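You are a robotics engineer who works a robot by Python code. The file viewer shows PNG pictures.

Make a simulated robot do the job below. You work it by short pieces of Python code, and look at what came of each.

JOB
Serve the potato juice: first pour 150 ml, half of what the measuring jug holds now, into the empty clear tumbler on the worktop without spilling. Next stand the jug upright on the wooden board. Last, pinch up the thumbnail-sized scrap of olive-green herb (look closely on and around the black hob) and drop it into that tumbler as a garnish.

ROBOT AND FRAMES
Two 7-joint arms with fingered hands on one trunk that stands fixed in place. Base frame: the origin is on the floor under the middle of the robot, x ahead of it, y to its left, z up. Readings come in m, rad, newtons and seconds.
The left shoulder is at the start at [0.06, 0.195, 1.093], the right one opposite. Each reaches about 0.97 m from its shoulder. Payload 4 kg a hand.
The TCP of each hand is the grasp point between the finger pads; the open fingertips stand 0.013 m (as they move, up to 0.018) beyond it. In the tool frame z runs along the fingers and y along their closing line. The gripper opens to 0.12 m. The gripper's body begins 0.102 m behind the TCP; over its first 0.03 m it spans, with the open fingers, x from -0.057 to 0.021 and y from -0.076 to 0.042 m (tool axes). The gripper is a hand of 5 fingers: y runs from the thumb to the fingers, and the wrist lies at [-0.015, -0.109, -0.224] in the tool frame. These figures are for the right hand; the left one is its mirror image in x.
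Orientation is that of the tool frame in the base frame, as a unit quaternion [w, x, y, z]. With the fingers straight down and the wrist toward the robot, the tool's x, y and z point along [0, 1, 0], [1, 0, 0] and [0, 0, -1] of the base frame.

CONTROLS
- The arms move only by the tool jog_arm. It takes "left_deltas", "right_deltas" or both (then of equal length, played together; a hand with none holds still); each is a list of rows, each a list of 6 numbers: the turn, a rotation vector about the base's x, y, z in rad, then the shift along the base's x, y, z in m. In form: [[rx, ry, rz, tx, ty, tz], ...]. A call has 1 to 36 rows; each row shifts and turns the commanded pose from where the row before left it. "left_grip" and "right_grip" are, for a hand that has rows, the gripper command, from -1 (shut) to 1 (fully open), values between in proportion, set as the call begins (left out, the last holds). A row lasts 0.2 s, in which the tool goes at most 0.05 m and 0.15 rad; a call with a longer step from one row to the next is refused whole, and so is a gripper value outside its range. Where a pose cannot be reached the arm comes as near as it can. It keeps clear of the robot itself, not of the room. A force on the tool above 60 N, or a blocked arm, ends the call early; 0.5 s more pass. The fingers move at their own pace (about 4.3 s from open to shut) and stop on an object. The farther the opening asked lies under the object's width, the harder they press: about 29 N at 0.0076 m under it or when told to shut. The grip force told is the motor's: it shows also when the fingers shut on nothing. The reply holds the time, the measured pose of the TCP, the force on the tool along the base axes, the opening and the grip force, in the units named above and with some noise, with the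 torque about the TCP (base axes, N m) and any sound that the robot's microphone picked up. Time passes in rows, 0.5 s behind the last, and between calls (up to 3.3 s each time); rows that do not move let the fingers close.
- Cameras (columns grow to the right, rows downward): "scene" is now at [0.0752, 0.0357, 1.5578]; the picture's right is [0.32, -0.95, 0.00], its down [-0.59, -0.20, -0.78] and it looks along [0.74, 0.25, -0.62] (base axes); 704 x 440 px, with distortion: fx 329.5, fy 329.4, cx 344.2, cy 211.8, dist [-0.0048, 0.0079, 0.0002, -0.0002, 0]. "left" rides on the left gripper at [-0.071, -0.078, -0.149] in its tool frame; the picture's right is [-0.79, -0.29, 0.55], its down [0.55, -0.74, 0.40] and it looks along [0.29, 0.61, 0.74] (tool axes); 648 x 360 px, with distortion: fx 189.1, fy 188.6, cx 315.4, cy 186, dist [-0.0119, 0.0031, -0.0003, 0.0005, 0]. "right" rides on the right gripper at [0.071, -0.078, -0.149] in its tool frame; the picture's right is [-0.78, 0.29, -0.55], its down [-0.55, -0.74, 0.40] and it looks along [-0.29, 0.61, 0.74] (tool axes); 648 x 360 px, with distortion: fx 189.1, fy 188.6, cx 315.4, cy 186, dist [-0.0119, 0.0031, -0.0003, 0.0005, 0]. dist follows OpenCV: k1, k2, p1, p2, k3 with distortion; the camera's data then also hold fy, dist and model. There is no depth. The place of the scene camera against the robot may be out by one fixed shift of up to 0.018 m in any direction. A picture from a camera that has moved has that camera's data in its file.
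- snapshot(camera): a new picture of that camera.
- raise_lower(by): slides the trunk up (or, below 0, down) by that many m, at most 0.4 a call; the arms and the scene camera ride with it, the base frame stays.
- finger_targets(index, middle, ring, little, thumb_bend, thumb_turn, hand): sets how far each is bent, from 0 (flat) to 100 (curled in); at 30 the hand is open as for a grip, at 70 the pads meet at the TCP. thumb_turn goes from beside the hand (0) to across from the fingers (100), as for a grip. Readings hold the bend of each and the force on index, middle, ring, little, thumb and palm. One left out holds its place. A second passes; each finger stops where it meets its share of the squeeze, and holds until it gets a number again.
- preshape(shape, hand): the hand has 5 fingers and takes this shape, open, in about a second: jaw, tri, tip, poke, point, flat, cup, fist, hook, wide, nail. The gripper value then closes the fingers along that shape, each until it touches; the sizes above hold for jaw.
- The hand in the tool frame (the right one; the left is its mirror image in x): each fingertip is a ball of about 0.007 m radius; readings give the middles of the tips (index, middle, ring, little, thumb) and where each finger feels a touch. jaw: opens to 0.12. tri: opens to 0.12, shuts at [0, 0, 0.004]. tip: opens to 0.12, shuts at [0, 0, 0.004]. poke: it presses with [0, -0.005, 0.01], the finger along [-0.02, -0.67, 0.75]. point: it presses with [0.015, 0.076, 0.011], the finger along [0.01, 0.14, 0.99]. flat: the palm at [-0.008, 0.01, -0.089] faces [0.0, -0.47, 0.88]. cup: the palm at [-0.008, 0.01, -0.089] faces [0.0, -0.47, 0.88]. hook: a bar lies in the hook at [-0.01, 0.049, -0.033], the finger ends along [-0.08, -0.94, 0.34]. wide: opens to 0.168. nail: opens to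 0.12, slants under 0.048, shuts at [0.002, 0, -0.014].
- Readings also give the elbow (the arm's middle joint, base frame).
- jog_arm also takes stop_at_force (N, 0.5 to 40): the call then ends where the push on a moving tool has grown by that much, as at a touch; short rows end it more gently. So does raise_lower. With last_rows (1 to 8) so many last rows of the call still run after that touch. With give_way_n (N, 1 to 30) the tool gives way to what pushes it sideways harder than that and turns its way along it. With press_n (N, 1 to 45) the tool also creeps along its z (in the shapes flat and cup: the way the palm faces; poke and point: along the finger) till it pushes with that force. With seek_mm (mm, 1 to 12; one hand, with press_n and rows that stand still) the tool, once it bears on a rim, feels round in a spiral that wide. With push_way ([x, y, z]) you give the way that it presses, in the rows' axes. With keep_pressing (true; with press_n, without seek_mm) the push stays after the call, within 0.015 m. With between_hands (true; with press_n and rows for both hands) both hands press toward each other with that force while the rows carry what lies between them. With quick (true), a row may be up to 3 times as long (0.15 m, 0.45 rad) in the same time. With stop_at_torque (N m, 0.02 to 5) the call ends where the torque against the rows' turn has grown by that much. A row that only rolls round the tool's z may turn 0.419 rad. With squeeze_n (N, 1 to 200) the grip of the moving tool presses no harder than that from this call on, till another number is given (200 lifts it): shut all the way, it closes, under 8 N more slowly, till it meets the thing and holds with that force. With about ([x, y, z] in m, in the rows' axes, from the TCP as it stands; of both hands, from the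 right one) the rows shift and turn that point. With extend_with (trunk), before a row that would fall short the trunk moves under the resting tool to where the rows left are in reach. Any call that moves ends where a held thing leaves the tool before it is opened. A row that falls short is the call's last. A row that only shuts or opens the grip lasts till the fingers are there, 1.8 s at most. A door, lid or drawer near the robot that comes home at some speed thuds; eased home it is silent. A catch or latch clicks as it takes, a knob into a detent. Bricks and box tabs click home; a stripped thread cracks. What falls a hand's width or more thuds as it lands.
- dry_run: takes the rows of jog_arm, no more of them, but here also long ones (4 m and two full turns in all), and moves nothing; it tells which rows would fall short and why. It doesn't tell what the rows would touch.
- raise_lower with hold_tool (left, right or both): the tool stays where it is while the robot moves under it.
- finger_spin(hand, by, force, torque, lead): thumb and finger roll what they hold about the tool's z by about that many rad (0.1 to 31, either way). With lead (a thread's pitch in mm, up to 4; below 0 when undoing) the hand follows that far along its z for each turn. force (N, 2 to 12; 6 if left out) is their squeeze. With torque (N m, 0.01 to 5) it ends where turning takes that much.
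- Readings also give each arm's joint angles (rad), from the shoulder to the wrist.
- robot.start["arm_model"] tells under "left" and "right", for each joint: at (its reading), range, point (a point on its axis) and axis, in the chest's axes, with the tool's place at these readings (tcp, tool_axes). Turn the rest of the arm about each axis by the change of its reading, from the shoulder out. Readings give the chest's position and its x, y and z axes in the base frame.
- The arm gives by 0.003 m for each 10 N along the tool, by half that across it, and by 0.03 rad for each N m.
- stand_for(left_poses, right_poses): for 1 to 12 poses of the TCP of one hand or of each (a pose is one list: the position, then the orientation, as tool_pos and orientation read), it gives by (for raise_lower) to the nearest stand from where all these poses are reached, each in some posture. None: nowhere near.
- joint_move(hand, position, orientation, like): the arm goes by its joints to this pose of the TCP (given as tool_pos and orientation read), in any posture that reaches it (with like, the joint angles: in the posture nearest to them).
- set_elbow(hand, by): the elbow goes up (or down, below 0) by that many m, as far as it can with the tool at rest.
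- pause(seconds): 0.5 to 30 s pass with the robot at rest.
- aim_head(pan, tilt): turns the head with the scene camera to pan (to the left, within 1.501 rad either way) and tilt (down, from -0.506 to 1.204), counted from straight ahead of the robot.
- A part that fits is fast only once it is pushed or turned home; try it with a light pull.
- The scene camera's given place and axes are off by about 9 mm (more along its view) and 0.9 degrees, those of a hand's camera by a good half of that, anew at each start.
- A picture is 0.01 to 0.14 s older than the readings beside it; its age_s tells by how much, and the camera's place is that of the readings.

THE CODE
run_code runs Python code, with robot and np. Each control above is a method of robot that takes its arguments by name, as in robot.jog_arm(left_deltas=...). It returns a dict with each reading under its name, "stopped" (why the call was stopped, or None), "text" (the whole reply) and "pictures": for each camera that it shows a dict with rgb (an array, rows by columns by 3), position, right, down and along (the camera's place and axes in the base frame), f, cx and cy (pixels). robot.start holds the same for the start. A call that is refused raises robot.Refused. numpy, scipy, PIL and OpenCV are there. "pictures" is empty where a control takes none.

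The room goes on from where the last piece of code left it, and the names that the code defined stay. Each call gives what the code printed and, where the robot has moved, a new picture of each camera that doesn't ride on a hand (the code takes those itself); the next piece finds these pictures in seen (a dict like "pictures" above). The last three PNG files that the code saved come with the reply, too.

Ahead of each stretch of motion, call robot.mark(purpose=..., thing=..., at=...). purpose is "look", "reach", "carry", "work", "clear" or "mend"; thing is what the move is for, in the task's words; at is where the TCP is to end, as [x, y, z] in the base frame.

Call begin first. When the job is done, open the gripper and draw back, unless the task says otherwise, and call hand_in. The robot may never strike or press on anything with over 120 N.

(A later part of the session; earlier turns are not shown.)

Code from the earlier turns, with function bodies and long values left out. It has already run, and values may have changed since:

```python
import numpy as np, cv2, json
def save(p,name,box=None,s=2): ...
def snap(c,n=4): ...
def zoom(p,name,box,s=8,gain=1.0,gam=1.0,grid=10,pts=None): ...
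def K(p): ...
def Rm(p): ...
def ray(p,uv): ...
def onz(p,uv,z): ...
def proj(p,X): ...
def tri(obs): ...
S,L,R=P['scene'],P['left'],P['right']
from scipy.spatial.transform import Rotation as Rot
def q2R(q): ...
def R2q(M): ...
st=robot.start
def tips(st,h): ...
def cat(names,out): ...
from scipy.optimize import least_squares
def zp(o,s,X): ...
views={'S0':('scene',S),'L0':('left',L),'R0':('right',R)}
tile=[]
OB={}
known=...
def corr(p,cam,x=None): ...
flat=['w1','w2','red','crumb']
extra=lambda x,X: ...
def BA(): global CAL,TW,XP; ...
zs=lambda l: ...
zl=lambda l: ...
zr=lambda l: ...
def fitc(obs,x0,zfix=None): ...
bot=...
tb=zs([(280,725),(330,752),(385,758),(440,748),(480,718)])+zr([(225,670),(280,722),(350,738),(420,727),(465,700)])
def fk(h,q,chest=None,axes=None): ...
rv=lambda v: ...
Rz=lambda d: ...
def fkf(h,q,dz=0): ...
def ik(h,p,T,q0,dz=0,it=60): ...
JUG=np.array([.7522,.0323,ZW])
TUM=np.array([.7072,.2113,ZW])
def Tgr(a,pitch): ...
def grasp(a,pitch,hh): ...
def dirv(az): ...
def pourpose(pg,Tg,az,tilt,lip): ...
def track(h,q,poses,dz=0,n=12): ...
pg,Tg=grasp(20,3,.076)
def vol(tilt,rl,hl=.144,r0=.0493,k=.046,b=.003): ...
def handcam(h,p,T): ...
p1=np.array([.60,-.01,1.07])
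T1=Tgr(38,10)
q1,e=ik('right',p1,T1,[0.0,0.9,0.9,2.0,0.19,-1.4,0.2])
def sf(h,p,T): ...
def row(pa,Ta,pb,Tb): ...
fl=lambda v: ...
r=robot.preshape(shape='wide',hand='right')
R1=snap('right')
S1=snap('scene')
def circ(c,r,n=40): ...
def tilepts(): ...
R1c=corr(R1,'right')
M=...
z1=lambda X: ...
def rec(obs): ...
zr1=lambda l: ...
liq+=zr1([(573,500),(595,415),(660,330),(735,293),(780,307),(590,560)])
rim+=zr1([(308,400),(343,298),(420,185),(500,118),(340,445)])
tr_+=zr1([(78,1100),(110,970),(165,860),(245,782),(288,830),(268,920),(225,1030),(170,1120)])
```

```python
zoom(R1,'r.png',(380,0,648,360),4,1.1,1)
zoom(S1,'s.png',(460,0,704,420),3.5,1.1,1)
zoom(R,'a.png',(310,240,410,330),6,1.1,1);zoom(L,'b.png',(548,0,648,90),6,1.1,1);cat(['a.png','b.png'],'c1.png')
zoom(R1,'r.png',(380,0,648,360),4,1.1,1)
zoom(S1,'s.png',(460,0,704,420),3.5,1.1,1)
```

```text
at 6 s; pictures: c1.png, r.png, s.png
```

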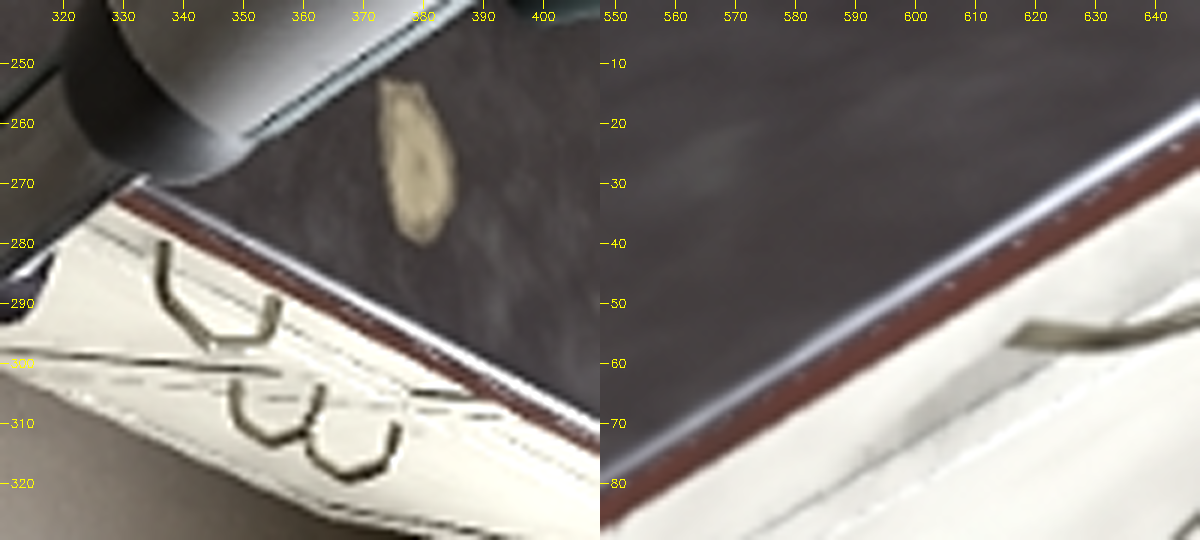

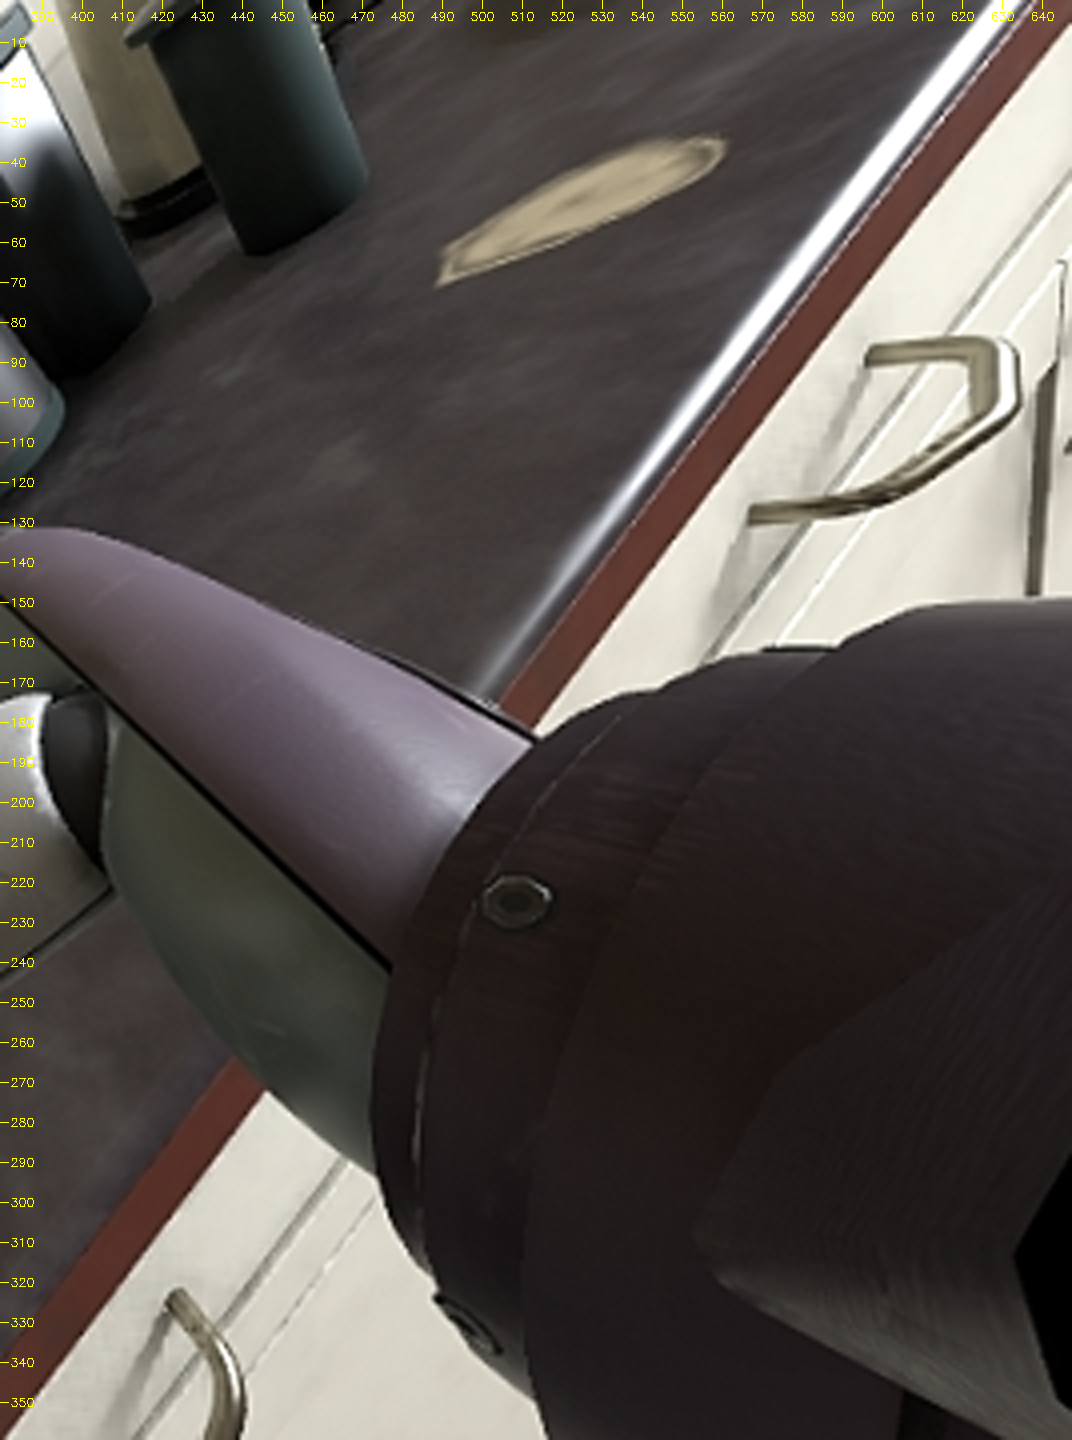

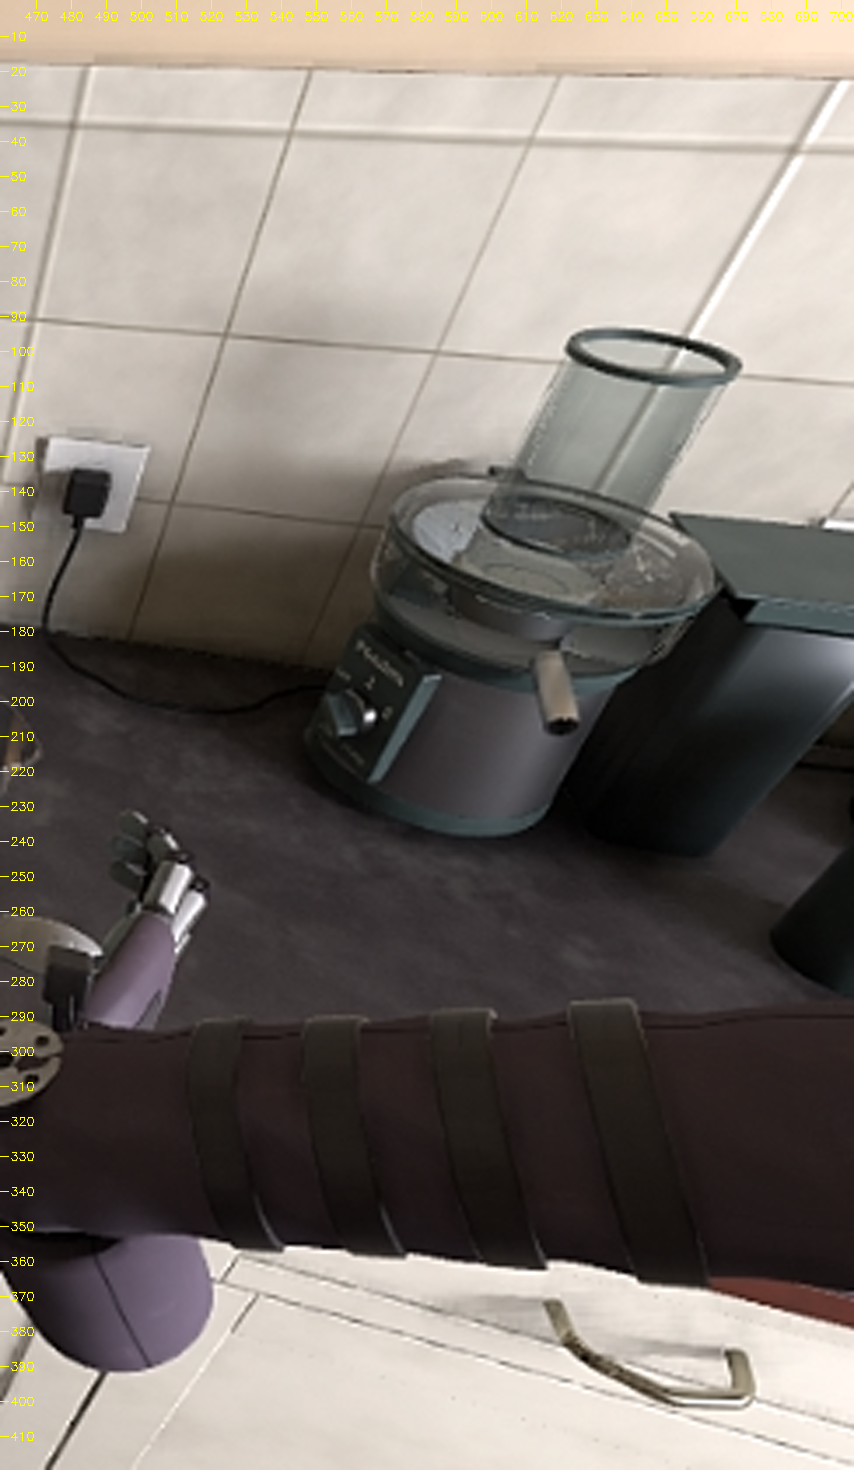

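```python
views['S1']=('scene',S1)
a1=lambda X:zp((380,0),4,X);s1=lambda X:zp((460,0),3.5,X);r0_=lambda X:zp((310,240),6,X)
OB['hr'].append(('R1',a1((175,1298)),.7))
OB['h2l']=[('R1',a1((752,515)),.7),('S1',s1((553,1306)),.7),('R0',r0_((164,245)),.7),('L0',zp((548,0),6,(418,334)),.8)]
OB['h2r']=[('R1',a1((868,356)),.7),('S1',s1((734,1355)),.7),('R0',r0_((274,300)),.7)]
OB['stain']=[('R1',a1((437,288)),.8),('S0',(654.5,306.3),1),('R0',r0_((380,80)),.8)];flat.append('stain')
for (c,rw),X in {(7,0):(173,504),(7,1):(226,335),(7,2):(291,131),(8,0):(362,524),(8,1):(438,351),(8,2):(531,140),(6,1):(33,320)}.items(): tile.append(('S1',c,rw,s1(X)))
t1=tips(r,'right');known.append(('S1',t1[0],s1((132,824)),2))
def vcorr(n,x=None,e=None):
    c,p=views[n];q=corr(p,c,x);e=VE[n] if e is None else e
    Q=rv(e[:3]);q['position']=q['position']+e[3:]
    for k in('right','down','along'):q[k]=Q@q[k]
    return q
def pj(p,X):
    Xc=(np.atleast_2d(X)-p['position'])@Rm(p).T;x=Xc[:,0]/Xc[:,2];y=Xc[:,1]/Xc[:,2];k1,k2,p1_,p2_,_=p['dist'];r2=x*x+y*y;g=1+k1*r2+k2*r2*r2
    return np.c_[p['f']*(x*g+2*p1_*x*y+p2_*(r2+2*x*x))+p['cx'],p['fy']*(y*g+p1_*(r2+2*y*y)+2*p2_*x*y)+p['cy']]
def BA(show=True):
    global CAL,XP,TW,VE
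    keys=list(OB);vn=list(views);nv=len(vn)
    X0=[tri([(corr(views[n][1],views[n][0]),uv) for n,uv,s in OB[k]])[0] for k in keys]
    x0=np.r_[CAL,TW,np.zeros(6*nv),np.ravel(X0)]
    def res(x):
        E=x[33:33+6*nv].reshape(-1,6)
        r=[x[0:3]/.012,x[3:6]/.012,x[6:9]/.006,x[9:12]/[.003,.003,.005],x[12:15]/.006,x[15:18]/[.003,.003,.005],(E/([.0015]*3+[.0006]*3)).ravel()]
        X=dict(zip(keys,x[33+6*nv:].reshape(-1,3)))
        for i,n in enumerate(vn):
            V=vcorr(n,x,E[i])
            it=[([x[18]+x[19]*x[20+c],x[20+c],x[29+rw]],uv,.35) for m,c,rw,uv in tile if m==n]+[(X[k],uv,s) for k in keys for m,uv,s in OB[k] if m==n]+[(Xk,uv,s) for m,Xk,uv,s in known if m==n]
            r.append(((pj(V,np.array([a[0] for a in it]))-np.array([a[1] for a in it]))/np.array([[a[2]] for a in it])).ravel())
        for k in flat: r.append([(X[k][2]-x[32])/.0015])
        r.append(extra(x,X))
        return np.concatenate(r)
    o=least_squares(res,x0,x_scale=.01)
    CAL=o.x[:18];XP=dict(zip(keys,o.x[33+6*nv:].reshape(-1,3)));TW=o.x[18:33];VE=dict(zip(vn,o.x[33:33+6*nv].reshape(-1,6)))
    sd=np.sqrt(np.diag(np.linalg.inv(o.jac.T@o.jac)))
    print('rms',np.sqrt(np.mean(o.fun**2)),np.abs(o.fun).max());print(CAL.reshape(3,6));print(TW,sd[32]);print(VE)
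    if show:
        for k in keys: print(k,XP[k])
    return o
o=BA()
def rec(obs): return [(vcorr(n),uv) for p,uv in obs for n,(c,v) in views.items() if v['rgb'] is p['rgb']]
def refit():
    print('liq',*fitc(rec(liq),[.75,.03,.945,.05]));print('bot',*fitc(rec(bot),[.75,.03,.9,.05]));print('rim',*fitc(rec(rim),[.75,.03,1.04,.055]));print('trim',*fitc(rec(tr_),[.70,.21,1.0,.04]));print('tb',*fitc(rec(tb),[.70,.21,.9,.035],TW[-1]))
refit()
```

```text
rms 0.4800195726437432 1.609248940735359
[[ 0.005   0.0165 -0.0179 -0.0095  0.0056 -0.0002]
 [-0.0071  0.0016  0.0013  0.0012 -0.0025 -0.0043]
 [ 0.0015 -0.0081 -0.008   0.0006  0.0043 -0.008 ]]
[ 1.1316  0.004   0.9226  0.7703  0.6193  0.4682  0.316   0.1647  0.0159
 -0.1363 -0.2883  1.0577  1.2093  1.3591  0.9071] 0.003004499280311098
{'S0': array([-0.    , -0.0001, -0.0002, -0.0002,  0.0001,  0.0001]), 'L0': array([-0.0001, -0.0004, -0.0001,  0.    , -0.0001,  0.0001]), 'R0': array([ 0.0011, -0.0011, -0.    ,  0.0002,  0.0003, -0.0001]), 'R1': array([-0.0002,  0.0014,  0.0007, -0.0004,  0.0002, -0.0004]), 'S1': array([ 0.0003,  0.0003,  0.0002,  0.0002, -0.0001, -0.0001])}
w1 [0.7795 0.3084 0.9072]
w2 [0.7465 0.3152 0.9073]
red [0.7633 0.3037 0.9076]
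b_fl [1.0329 0.2354 0.9199]
b_fr [1.0273 0.0033 0.9236]
b_nl [0.8656 0.2349 0.9174]
b_nr [0.8521 0.0069 0.9261]
spout [ 0.7309 -0.0373  1.0545]
hend [0.7675 0.1237 0.9377]
liq [0.7435 0.0331 0.9543]
tumtop [0.6985 0.209  1.0033]
hl [0.5973 0.1088 0.7913]
hr [0.5994 0.0124 0.7868]
d1 [0.6001 0.3241 0.1255]
d2 [ 0.5949 -0.1985  0.1398]
At [0.5962 0.3648 0.6614]
Bt [0.5957 0.2793 0.663 ]
crumb [0.5847 0.2808 0.9067]
h2l [ 0.599  -0.4135  0.7854]
h2r [ 0.5991 -0.5081  0.7865]
stain [ 0.7087 -0.4599  0.9069]
liq [0.7494 0.0323 0.9508 0.0507] [-0.1 -2.   1.   2.2 -1.  -1.9 -1.   1.2  0.6 -0.8  0.8 -0.1  0.2  1.6
  1.  -0.7 -0.  -0.9  0.6  0.   1.2 -0.4 -0.6  0.4 -0.  -0.3 -0.2 -0.9]
bot [0.7472 0.0328 0.9108 0.0486] [ 0.8  0.5 -0.1 -1.4 -0.4  0.1 -0.3  0.7  0.6 -2.1  0.2  0.6  0.8]
rim [0.7479 0.0313 1.0522 0.059 ] [-1.8 -1.3  0.   2.   1.5  0.2  0.8 -0.6 -0.1 -0.5  2.7 -1.7  0.1 -1.8
  0.9  0.1 -1.5  2.5 -0.7 -0.2  1.9 -2.1 -0.3]
trim [0.7043 0.2097 0.9986 0.0395] [ 0.3  0.3  1.   0.6 -1.1 -0.6 -1.1  0.   0.6 -1.6 -0.2  0.1 -0.9 -1.9
 -1.3  1.2 -1.1 -0.8  0.2 -1.2  1.1 -1.1 -1.3  0.3  1.5  0.2  0.6  0.2
  1.9 -0.1  1.1  3. ]
tb [0.7054 0.2103 0.8999 0.0353] [ 0.2 -0.6 -1.1  0.2  0.8 -0.3  1.6  0.3 -0.9 -0.1]
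at 6 s; pictures: none, as the robot has not moved
```

```python
from scipy.interpolate import PchipInterpolator
ZW=.907;JUG=np.array([.7485,.032,ZW]);TUM=np.array([.7045,.2098,ZW])
last=r
def cur(h): return np.array(last[h+'_tool_pos']),q2R(last[h+'_orientation'])
def path(wps,v=.03,w=.10,n=None):
    T0=wps[0][1];Y=np.array([np.r_[p,Rot.from_matrix(T@T0.T).as_rotvec()] for p,T in wps])
    d=np.diff(Y,axis=0);seg=np.maximum(np.linalg.norm(d[:,:3],axis=1)/v,np.linalg.norm(d[:,3:],axis=1)/w)+1e-6
    s=np.r_[0,np.cumsum(seg)];f=PchipInterpolator(s,Y)
    n=n or int(np.ceil(s[-1]))+2
    wt=np.minimum(1,np.minimum(np.arange(1,n+1),np.arange(n,0,-1))/3);u=np.r_[0,np.cumsum(wt)]/wt.sum()*s[-1]
    return [(y[:3],rv(y[3:])@T0) for y in f(u)]
def rows(ps): return [row(*a,*b) for a,b in zip(ps,ps[1:])]
def rep(h):
    print('t',last['time_s'],'stopped',last['stopped'],{k:v for k,v in last.items() if 'sound' in k or 'hear' in k})
    for k in ['tool_pos','orientation','force','wrist_torque','width','grip_force','bend','finger forces','joint angles','elbow']: print(' ',k,last.get(h+'_'+k))
    for k in last:
        if k not in st: print(' ',k,last[k])
def jog(h,rw,grip=None,**kw):
    global last
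    a={h+'_deltas':rw}
    if grip is not None:a[h+'_grip']=grip
    last=robot.jog_arm(**a,**kw);return last
def go(h,wps,v=.03,w=.1,grip=None,**kw):
    return jog(h,rows(path([cur(h)]+wps,v,w)),grip,**kw)
pg,Tg=grasp(20,3,.076)
ppre=pg+Tg@np.array([0,.010,-.085])+[0,0,.012]
go('right',[(ppre,Tg)],v=.025);rep('right');print(ppre)
R2=snap('right');S2=snap('scene');R2c=corr(R2,'right')
def model(): return np.vstack([circ(JUG+[0,0,.146],.058),circ(JUG+[0,0,.043],.051),circ(JUG,.051),circ(TUM+[0,0,.093],.039),XP['spout'],XP['hend'],XP['w1'],XP['w2'],XP['b_fl'],XP['b_nl'],XP['b_fr'],XP['stain']]+list(tilepts().values()))
zoom(R2c,'r2.png',(0,0,648,360),2.3,1.2,1,pts=proj(R2c,model()),grid=20)
zoom(R2c,'r.png',(210,120,400,340),5,1.3,.9,pts=proj(R2c,model()))
```

```text
t 7.5 stopped None {}
  tool_pos [0.6795, 0.0093, 0.9978]
  orientation [-0.122, 0.714, 0.126, 0.678]
  force [0.4, -0.6, -0.7]
  wrist_torque [-0.01, 0.01, -0.02]
  width 0.1674
  grip_force 0.1
  bend [17.0, 19.0, 17.0, 4.0, 0.0, 100.0]
  finger forces [0.0, 0.0, 0.1, 0.0, 0.1, 0.0]
  joint angles [0.112, 1.117, 0.784, 1.932, 0.412, -1.763, 0.49]
  elbow [0.3881, -0.2514, 1.2094]
  right joints allow a turn about the tool's z of [3.491, -4.712]
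[0.6797 0.008  0.9988]
at 8 s; pictures: scene, r2.png, r.png
```

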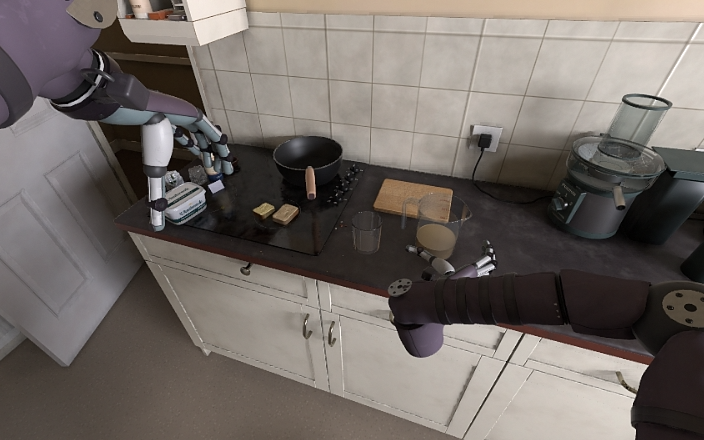

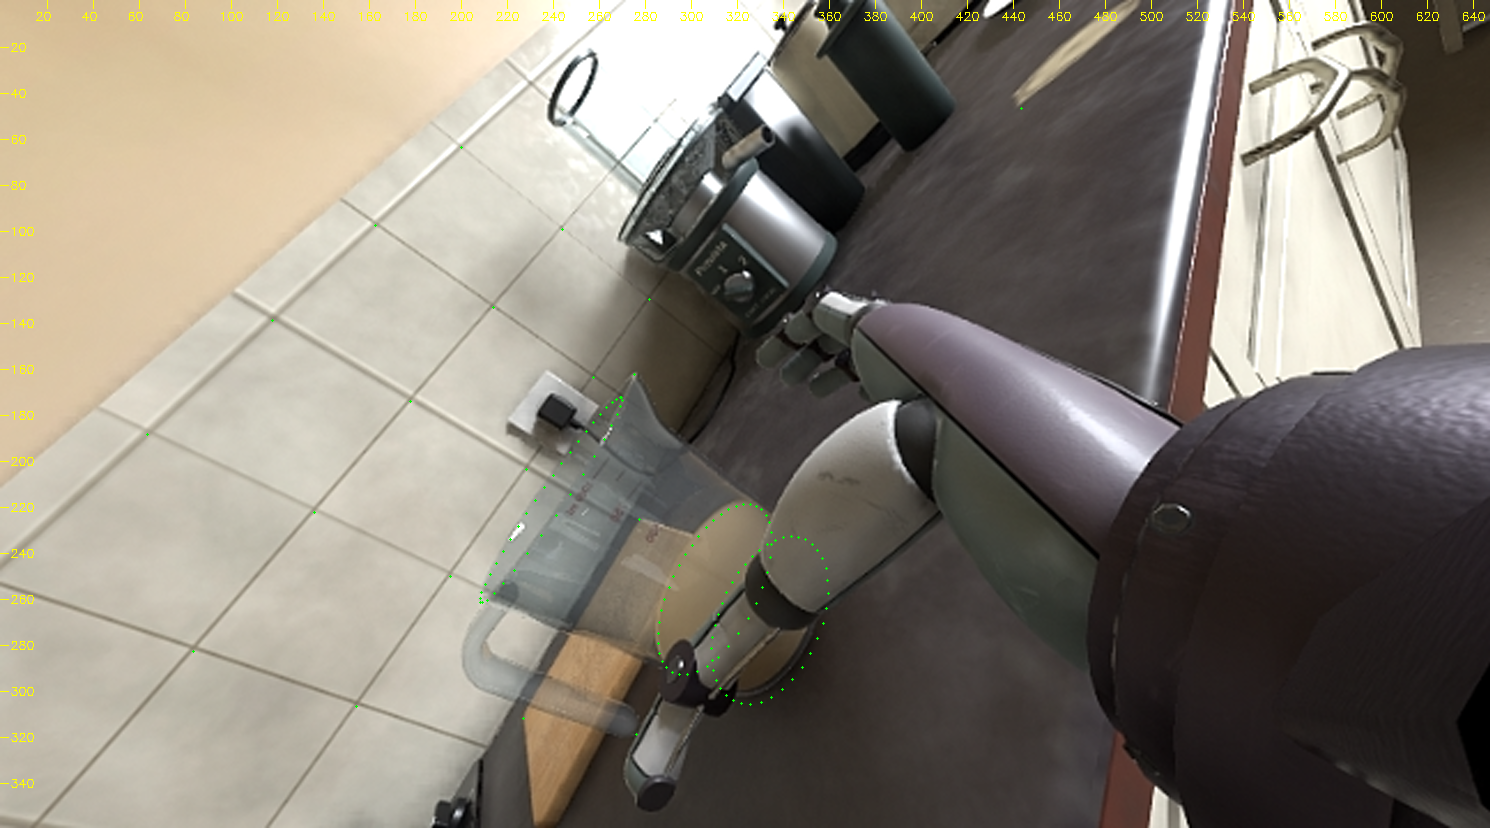

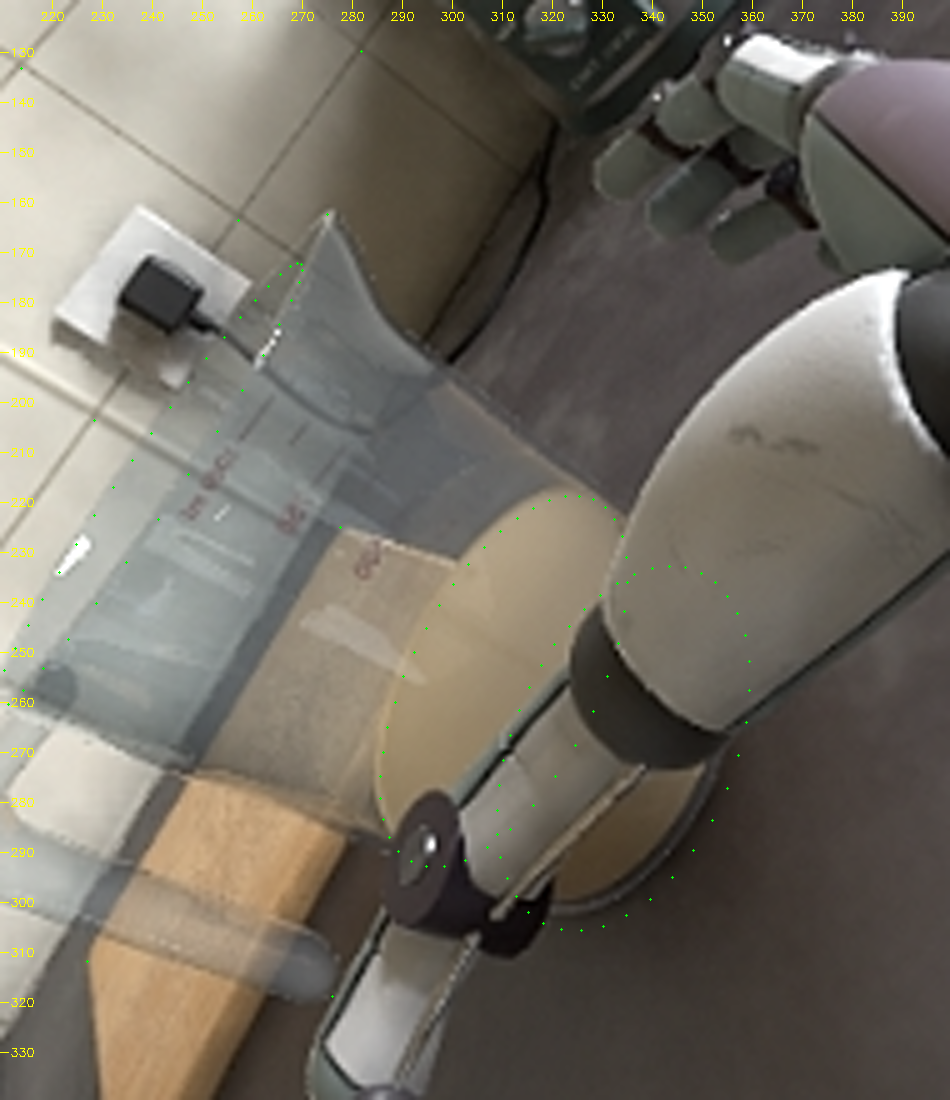

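```python
views['R2']=('right',R2)
b2=lambda X:zp((0,0),2.3,X);c2=lambda X:zp((210,120),5,X)
for (c,rw),X in {(4,0):(357,705),(4,1):(196,648),(5,1):(314,511),(5,2):(148,431),(6,1):(411,400),(6,2):(273,318),(7,1):(494,306),(7,2):(374,222)}.items(): tile.append(('R2',c,rw,b2(X)))
OB['stain'].append(('R2',b2((1017,105)),.8));OB['h2l'].append(('R2',b2((1244,160)),.7));OB['h2r'].append(('R2',b2((1252,90)),.7))
OB['spout'].append(('R2',c2((331,209)),.8));OB['hend'].append(('R2',c2((333,982)),1.5));OB['b_fr'].append(('R2',c2((342,527)),1));OB['b_fl'].append(('R2',c2((88,955)),1))
o=BA()
zr2=lambda l:[(R2c,c2(X)) for X in l]
liq+=zr2([(375,750),(400,655),(470,545),(565,488),(615,505),(385,820)]);bot+=zr2([(570,903),(640,870),(695,790)])
refit()
V=vcorr('R2')
def prof(V,uv,c,axis=np.array([0,0,1.])):
    o_,d=ray(V,uv);n=np.cross(d,axis);n/=np.linalg.norm(n);t=np.linalg.solve(np.c_[d,-axis,n],c-o_);return np.round([abs(t[2]),t[1]],4)
c=np.r_[fitc(rec(liq),[.75,.03,.945,.05])[0][:2],TW[-1]]
for X in [(331,209),(360,265),(388,320),(440,368),(520,435),(590,490),(20,715),(190,778),(340,825)]:print(X,prof(V,c2(X),c))
print(fitc([(V,c2(X)) for X in [(570,914),(648,878),(705,798)]]*2,[.748,.032,.9,.05],TW[-1]))
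```

```text
rms 0.5402024845642927 2.032138284353745
[[ 0.005   0.0164 -0.0183 -0.0093  0.0056 -0.0009]
 [-0.0072  0.0015  0.001   0.0012 -0.0025 -0.0051]
 [ 0.0018 -0.0083 -0.0086  0.0005  0.0047 -0.0091]]
[ 1.1302  0.006   0.9225  0.77    0.6188  0.4676  0.3154  0.1641  0.0153
 -0.1368 -0.2885  1.0584  1.2097  1.3598  0.9083] 0.002418887029606704
{'S0': array([ 0.0001, -0.0002, -0.0002, -0.0002,  0.0001,  0.0001]), 'L0': array([-0.0001, -0.0004, -0.0002,  0.    , -0.0001,  0.0001]), 'R0': array([ 0.001 , -0.001 , -0.0002,  0.0004,  0.0003, -0.0001]), 'R1': array([-0.0008,  0.0006,  0.0001, -0.0002, -0.0001, -0.0003]), 'S1': array([ 0.0003,  0.0004,  0.0002,  0.0002, -0.0001, -0.0001]), 'R2': array([ 0.0007,  0.0003,  0.0006, -0.0003,  0.0006, -0.0001])}
w1 [0.7785 0.3078 0.9083]
w2 [0.7455 0.3147 0.9084]
red [0.7623 0.3031 0.9087]
b_fl [1.0319 0.2348 0.9208]
b_fr [1.0287 0.003  0.9223]
b_nl [0.8648 0.2344 0.9181]
b_nr [0.851  0.0065 0.927 ]
spout [ 0.7309 -0.0378  1.0543]
hend [0.7667 0.123  0.9387]
liq [0.7424 0.0328 0.9552]
tumtop [0.6975 0.2085 1.0043]
hl [0.5964 0.1086 0.7925]
hr [0.5986 0.0122 0.7878]
d1 [0.5993 0.3238 0.127 ]
d2 [ 0.5937 -0.1982  0.1421]
At [0.5955 0.3644 0.6625]
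Bt [0.5949 0.2789 0.6642]
crumb [0.5839 0.2804 0.9078]
h2l [ 0.5982 -0.4134  0.7868]
h2r [ 0.5984 -0.5086  0.7868]
stain [ 0.7084 -0.4601  0.9082]
liq [0.7466 0.032  0.9535 0.0505] [ 0.  -2.   0.8  2.  -1.1 -1.8 -0.7  1.4  1.4 -0.8  0.  -1.   0.   2.3
  1.  -0.5  0.3 -0.7  0.5 -0.3  0.8 -0.7 -1.8 -0.9 -1.1 -0.7 -0.  -1.4
  0.7  2.4  1.2 -0.6  2.4 -1. ]
bot [0.7453 0.0324 0.9134 0.0487] [ 1.3  1.2  0.5 -1.1 -0.5  0.7  0.5  1.2  0.5 -1.9  0.3  0.6  0.5 -1.4
 -0.7 -1.7]
rim [0.7472 0.031  1.0528 0.059 ] [-1.9 -1.3  0.   2.1  1.6  0.1  0.8 -0.7 -0.  -0.3  2.5 -1.8  0.2 -1.7
  0.8  0.  -1.6  2.7 -0.7 -0.2  1.9 -2.2 -0.2]
trim [0.7036 0.2094 0.9992 0.0395] [ 0.3  0.3  1.   0.7 -1.1 -0.6 -1.2 -0.1  0.6 -1.5 -0.1  0.1 -0.9 -2.
 -1.4  1.3 -1.  -0.7  0.1 -1.3  1.  -1.1 -1.3  0.4  1.5  0.1  0.5  0.2
  1.9 -0.1  1.2  3. ]
tb [0.7043 0.2098 0.8909 0.0353] [ 0.2 -0.6 -1.1  0.2  0.8 -0.3  1.5  0.3 -0.9 -0.2]
(331, 209) [0.071  0.1467]
(360, 265) [0.0643 0.1333]
(388, 320) [0.0573 0.1196]
(440, 368) [0.0549 0.1015]
(520, 435) [0.0524 0.073 ]
(590, 490) [0.0508 0.0467]
(20, 715) [0.0582 0.14  ]
(190, 778) [0.0558 0.102 ]
(340, 825) [0.0517 0.0641]
(array([0.7474, 0.0342, 0.9   , 0.0472]), array([ 0., -0.,  0.,  0., -0.,  0.]))
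at 8 s; pictures: none, as the robot has not moved
```

```python
ZW=.909;JUG=np.array([.747,.0325,ZW]);TUM=np.array([.7038,.2096,ZW]);SPA=-102.5
pg,Tg=grasp(20,2,.076)
go('right',[(pg+Tg@np.array([0,.006,-.03]),Tg),(pg,Tg)],v=.015);rep('right');print(pg)
R3=snap('right',2);R3c=corr(R3,'right');S3=snap('scene',2)
zoom(R3c,'r2.png',(0,0,648,360),2.3,1.2,1,pts=proj(R3c,model()),grid=20)
zoom(S3,'s.png',(330,170,510,320),7,1.6,.8)
```

```text
t 9.5 stopped None {}
  tool_pos [0.7561, 0.0454, 0.9846]
  orientation [-0.118, 0.709, 0.122, 0.684]
  force [0.4, 0.6, 0.2]
  wrist_torque [-0.01, 0.01, -0.02]
  width 0.1674
  grip_force 0.0
  bend [17.0, 19.0, 17.0, 4.0, 0.0, 100.0]
  finger forces [0.1, 0.1, 0.1, 0.1, 0.0, 0.0]
  joint angles [0.04, 1.26, 0.77, 1.602, 0.346, -1.616, 0.41]
  elbow [0.4048, -0.2097, 1.175]
  right joints allow a turn about the tool's z of [3.316, -4.887]
[0.7545 0.0469 0.9846]
at 10 s; pictures: scene, r2.png, s.png
```

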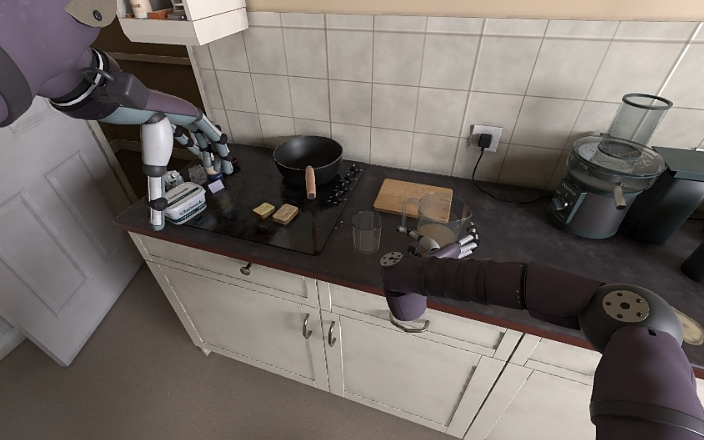

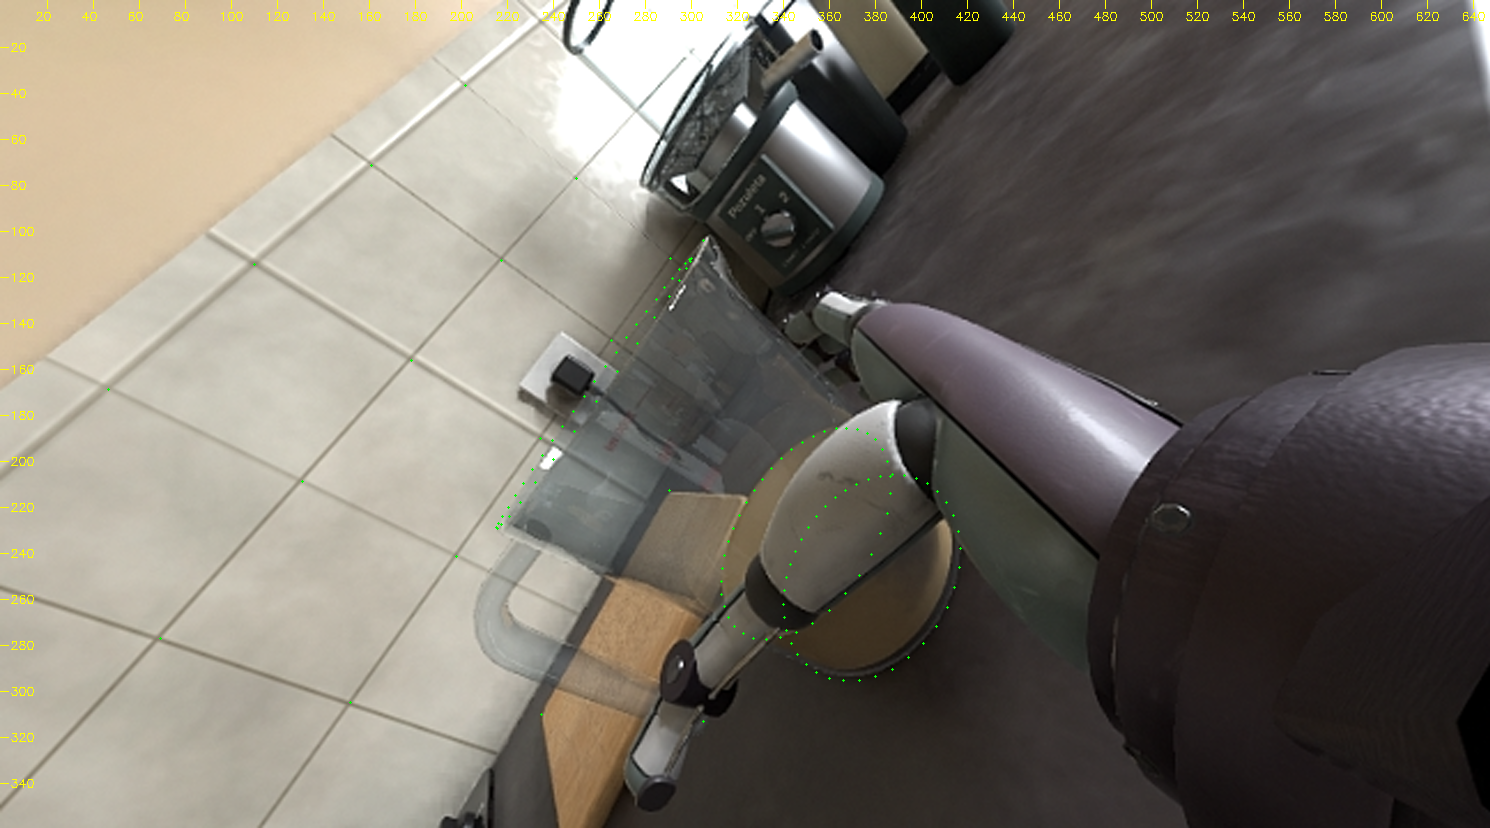

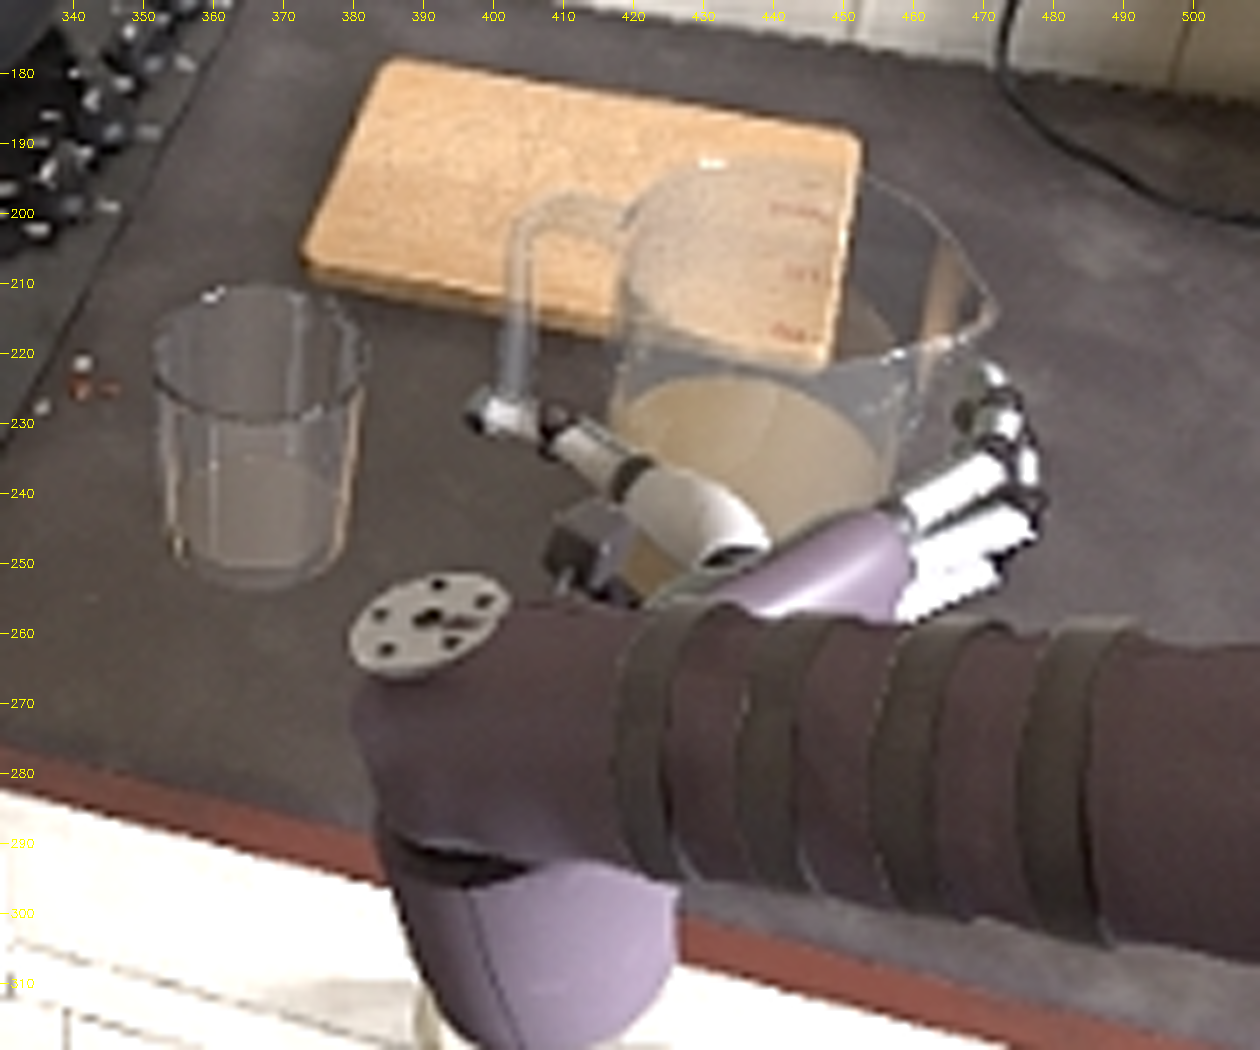

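```python
x=robot.snapshot(camera='right');print(x.keys())
last=robot.pause(seconds=1.5);print(last['text']);F0=np.array(last['right_force'])
jog('right',[[0]*6]*3,grip=-1);rep('right');print(last['right_fingertips'])
R4=snap('right',2);R4c=corr(R4,'right');S4=snap('scene',2)
zoom(R4c,'r2.png',(0,0,648,360),2.3,1.2,1,pts=proj(R4c,model()),grid=20)
zoom(S4,'s.png',(330,170,510,320),7,1.6,.8)
```

```text
dict_keys(['stopped', 'text', 'taken', 'pictures'])
time_s: 11.0
left_tool_pos: [0.3404, 0.3528, 1.3093]
left_orientation: [0.0, 0.708, 0.707, -0.001]
left_force: [0.3, -0.9, -0.7]
left_mean force: [0.16, -0.25, 0.02]
left_wrist_torque: [0.02, 0.01, 0.01]
left_width: 0.1199
left_grip_force: 0.0
left_shape: jaw
left_bend: [30.0, 30.0, 30.0, 30.0, 30.0, 97.0]
left_finger forces: [0.1, 0.1, 0.0, 0.0, 0.0, 0.0]
left_fingertips: [[-0.0063, 0.0673, 0.0052], [0.0113, 0.0668, 0.0055], [0.0281, 0.0685, 0.0], [0.043, 0.0688, -0.0185], [-0.0003, -0.0668, 0.002]]
left_joint angles: [0.328, -0.572, 0.278, 1.819, -0.11, 1.201, -0.154]
left_elbow: [-0.0886, 0.2459, 1.4109]
right_tool_pos: [0.7561, 0.0458, 0.9849]
right_orientation: [-0.118, 0.709, 0.122, 0.684]
right_force: [0.3, -0.6, -0.2]
right_mean force: [-0.08, 0.05, 0.0]
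right_wrist_torque: [0.02, -0.04, 0.0]
right_width: 0.1674
right_grip_force: 0.1
right_shape: wide
right_bend: [17.0, 19.0, 17.0, 4.0, 0.0, 100.0]
right_finger forces: [0.0, 0.1, 0.0, 0.1, 0.0, 0.1]
right_fingertips: [[0.007, 0.091, -0.0124], [-0.0107, 0.0908, -0.0124], [-0.0275, 0.0908, -0.0172], [-0.0468, 0.0912, -0.0356], [0.0004, -0.0902, -0.0154]]
right_joint angles: [0.038, 1.258, 0.771, 1.602, 0.346, -1.616, 0.408]
right_elbow: [0.4048, -0.2097, 1.175]
trunk travel left (down, up): [-0.515, 0.075]
chest position: [0.0005, 0.0, 1.0932]
chest axes: [[1.0, 0.0, -0.0014], [0.0, 1.0, -0.0007], [0.0014, 0.0007, 1.0]]
head pan, tilt: [0.323, 0.672]
t 14.0 stopped None {}
  tool_pos [0.7559, 0.0457, 0.9851]
  orientation [-0.115, 0.709, 0.124, 0.684]
  force [-0.6, -0.7, 0.5]
  wrist_torque [-0.2, -0.13, -0.02]
  width 0.1061
  grip_force 28.3
  bend [31.0, 34.0, 33.0, 29.0, 36.0, 96.0]
  finger forces [31.6, 18.9, 3.1, 8.5, 58.8, 0.1]
  joint angles [0.037, 1.258, 0.768, 1.602, 0.344, -1.62, 0.407]
  elbow [0.4057, -0.2094, 1.1745]
  left_mean force [0.22, 0.01, 0.08]
  right_mean force [-0.33, -0.73, -0.08]
  right_touch [[0.0096, 0.0631, -0.0393], [-0.0125, 0.058, 0.004], [-0.0272, 0.0582, -0.0002], [-0.0443, 0.051, -0.0408], [0.0026, -0.0475, -0.0239]]
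  right joints allow a turn about the tool's z of [3.316, -4.887]
[[0.0049, 0.0657, 0.0025], [-0.0128, 0.0606, 0.0054], [-0.0281, 0.0631, -0.0002], [-0.044, 0.0707, -0.0179], [0.0021, -0.057, 0.0045]]
at 14 s; pictures: scene, r2.png, s.png
```

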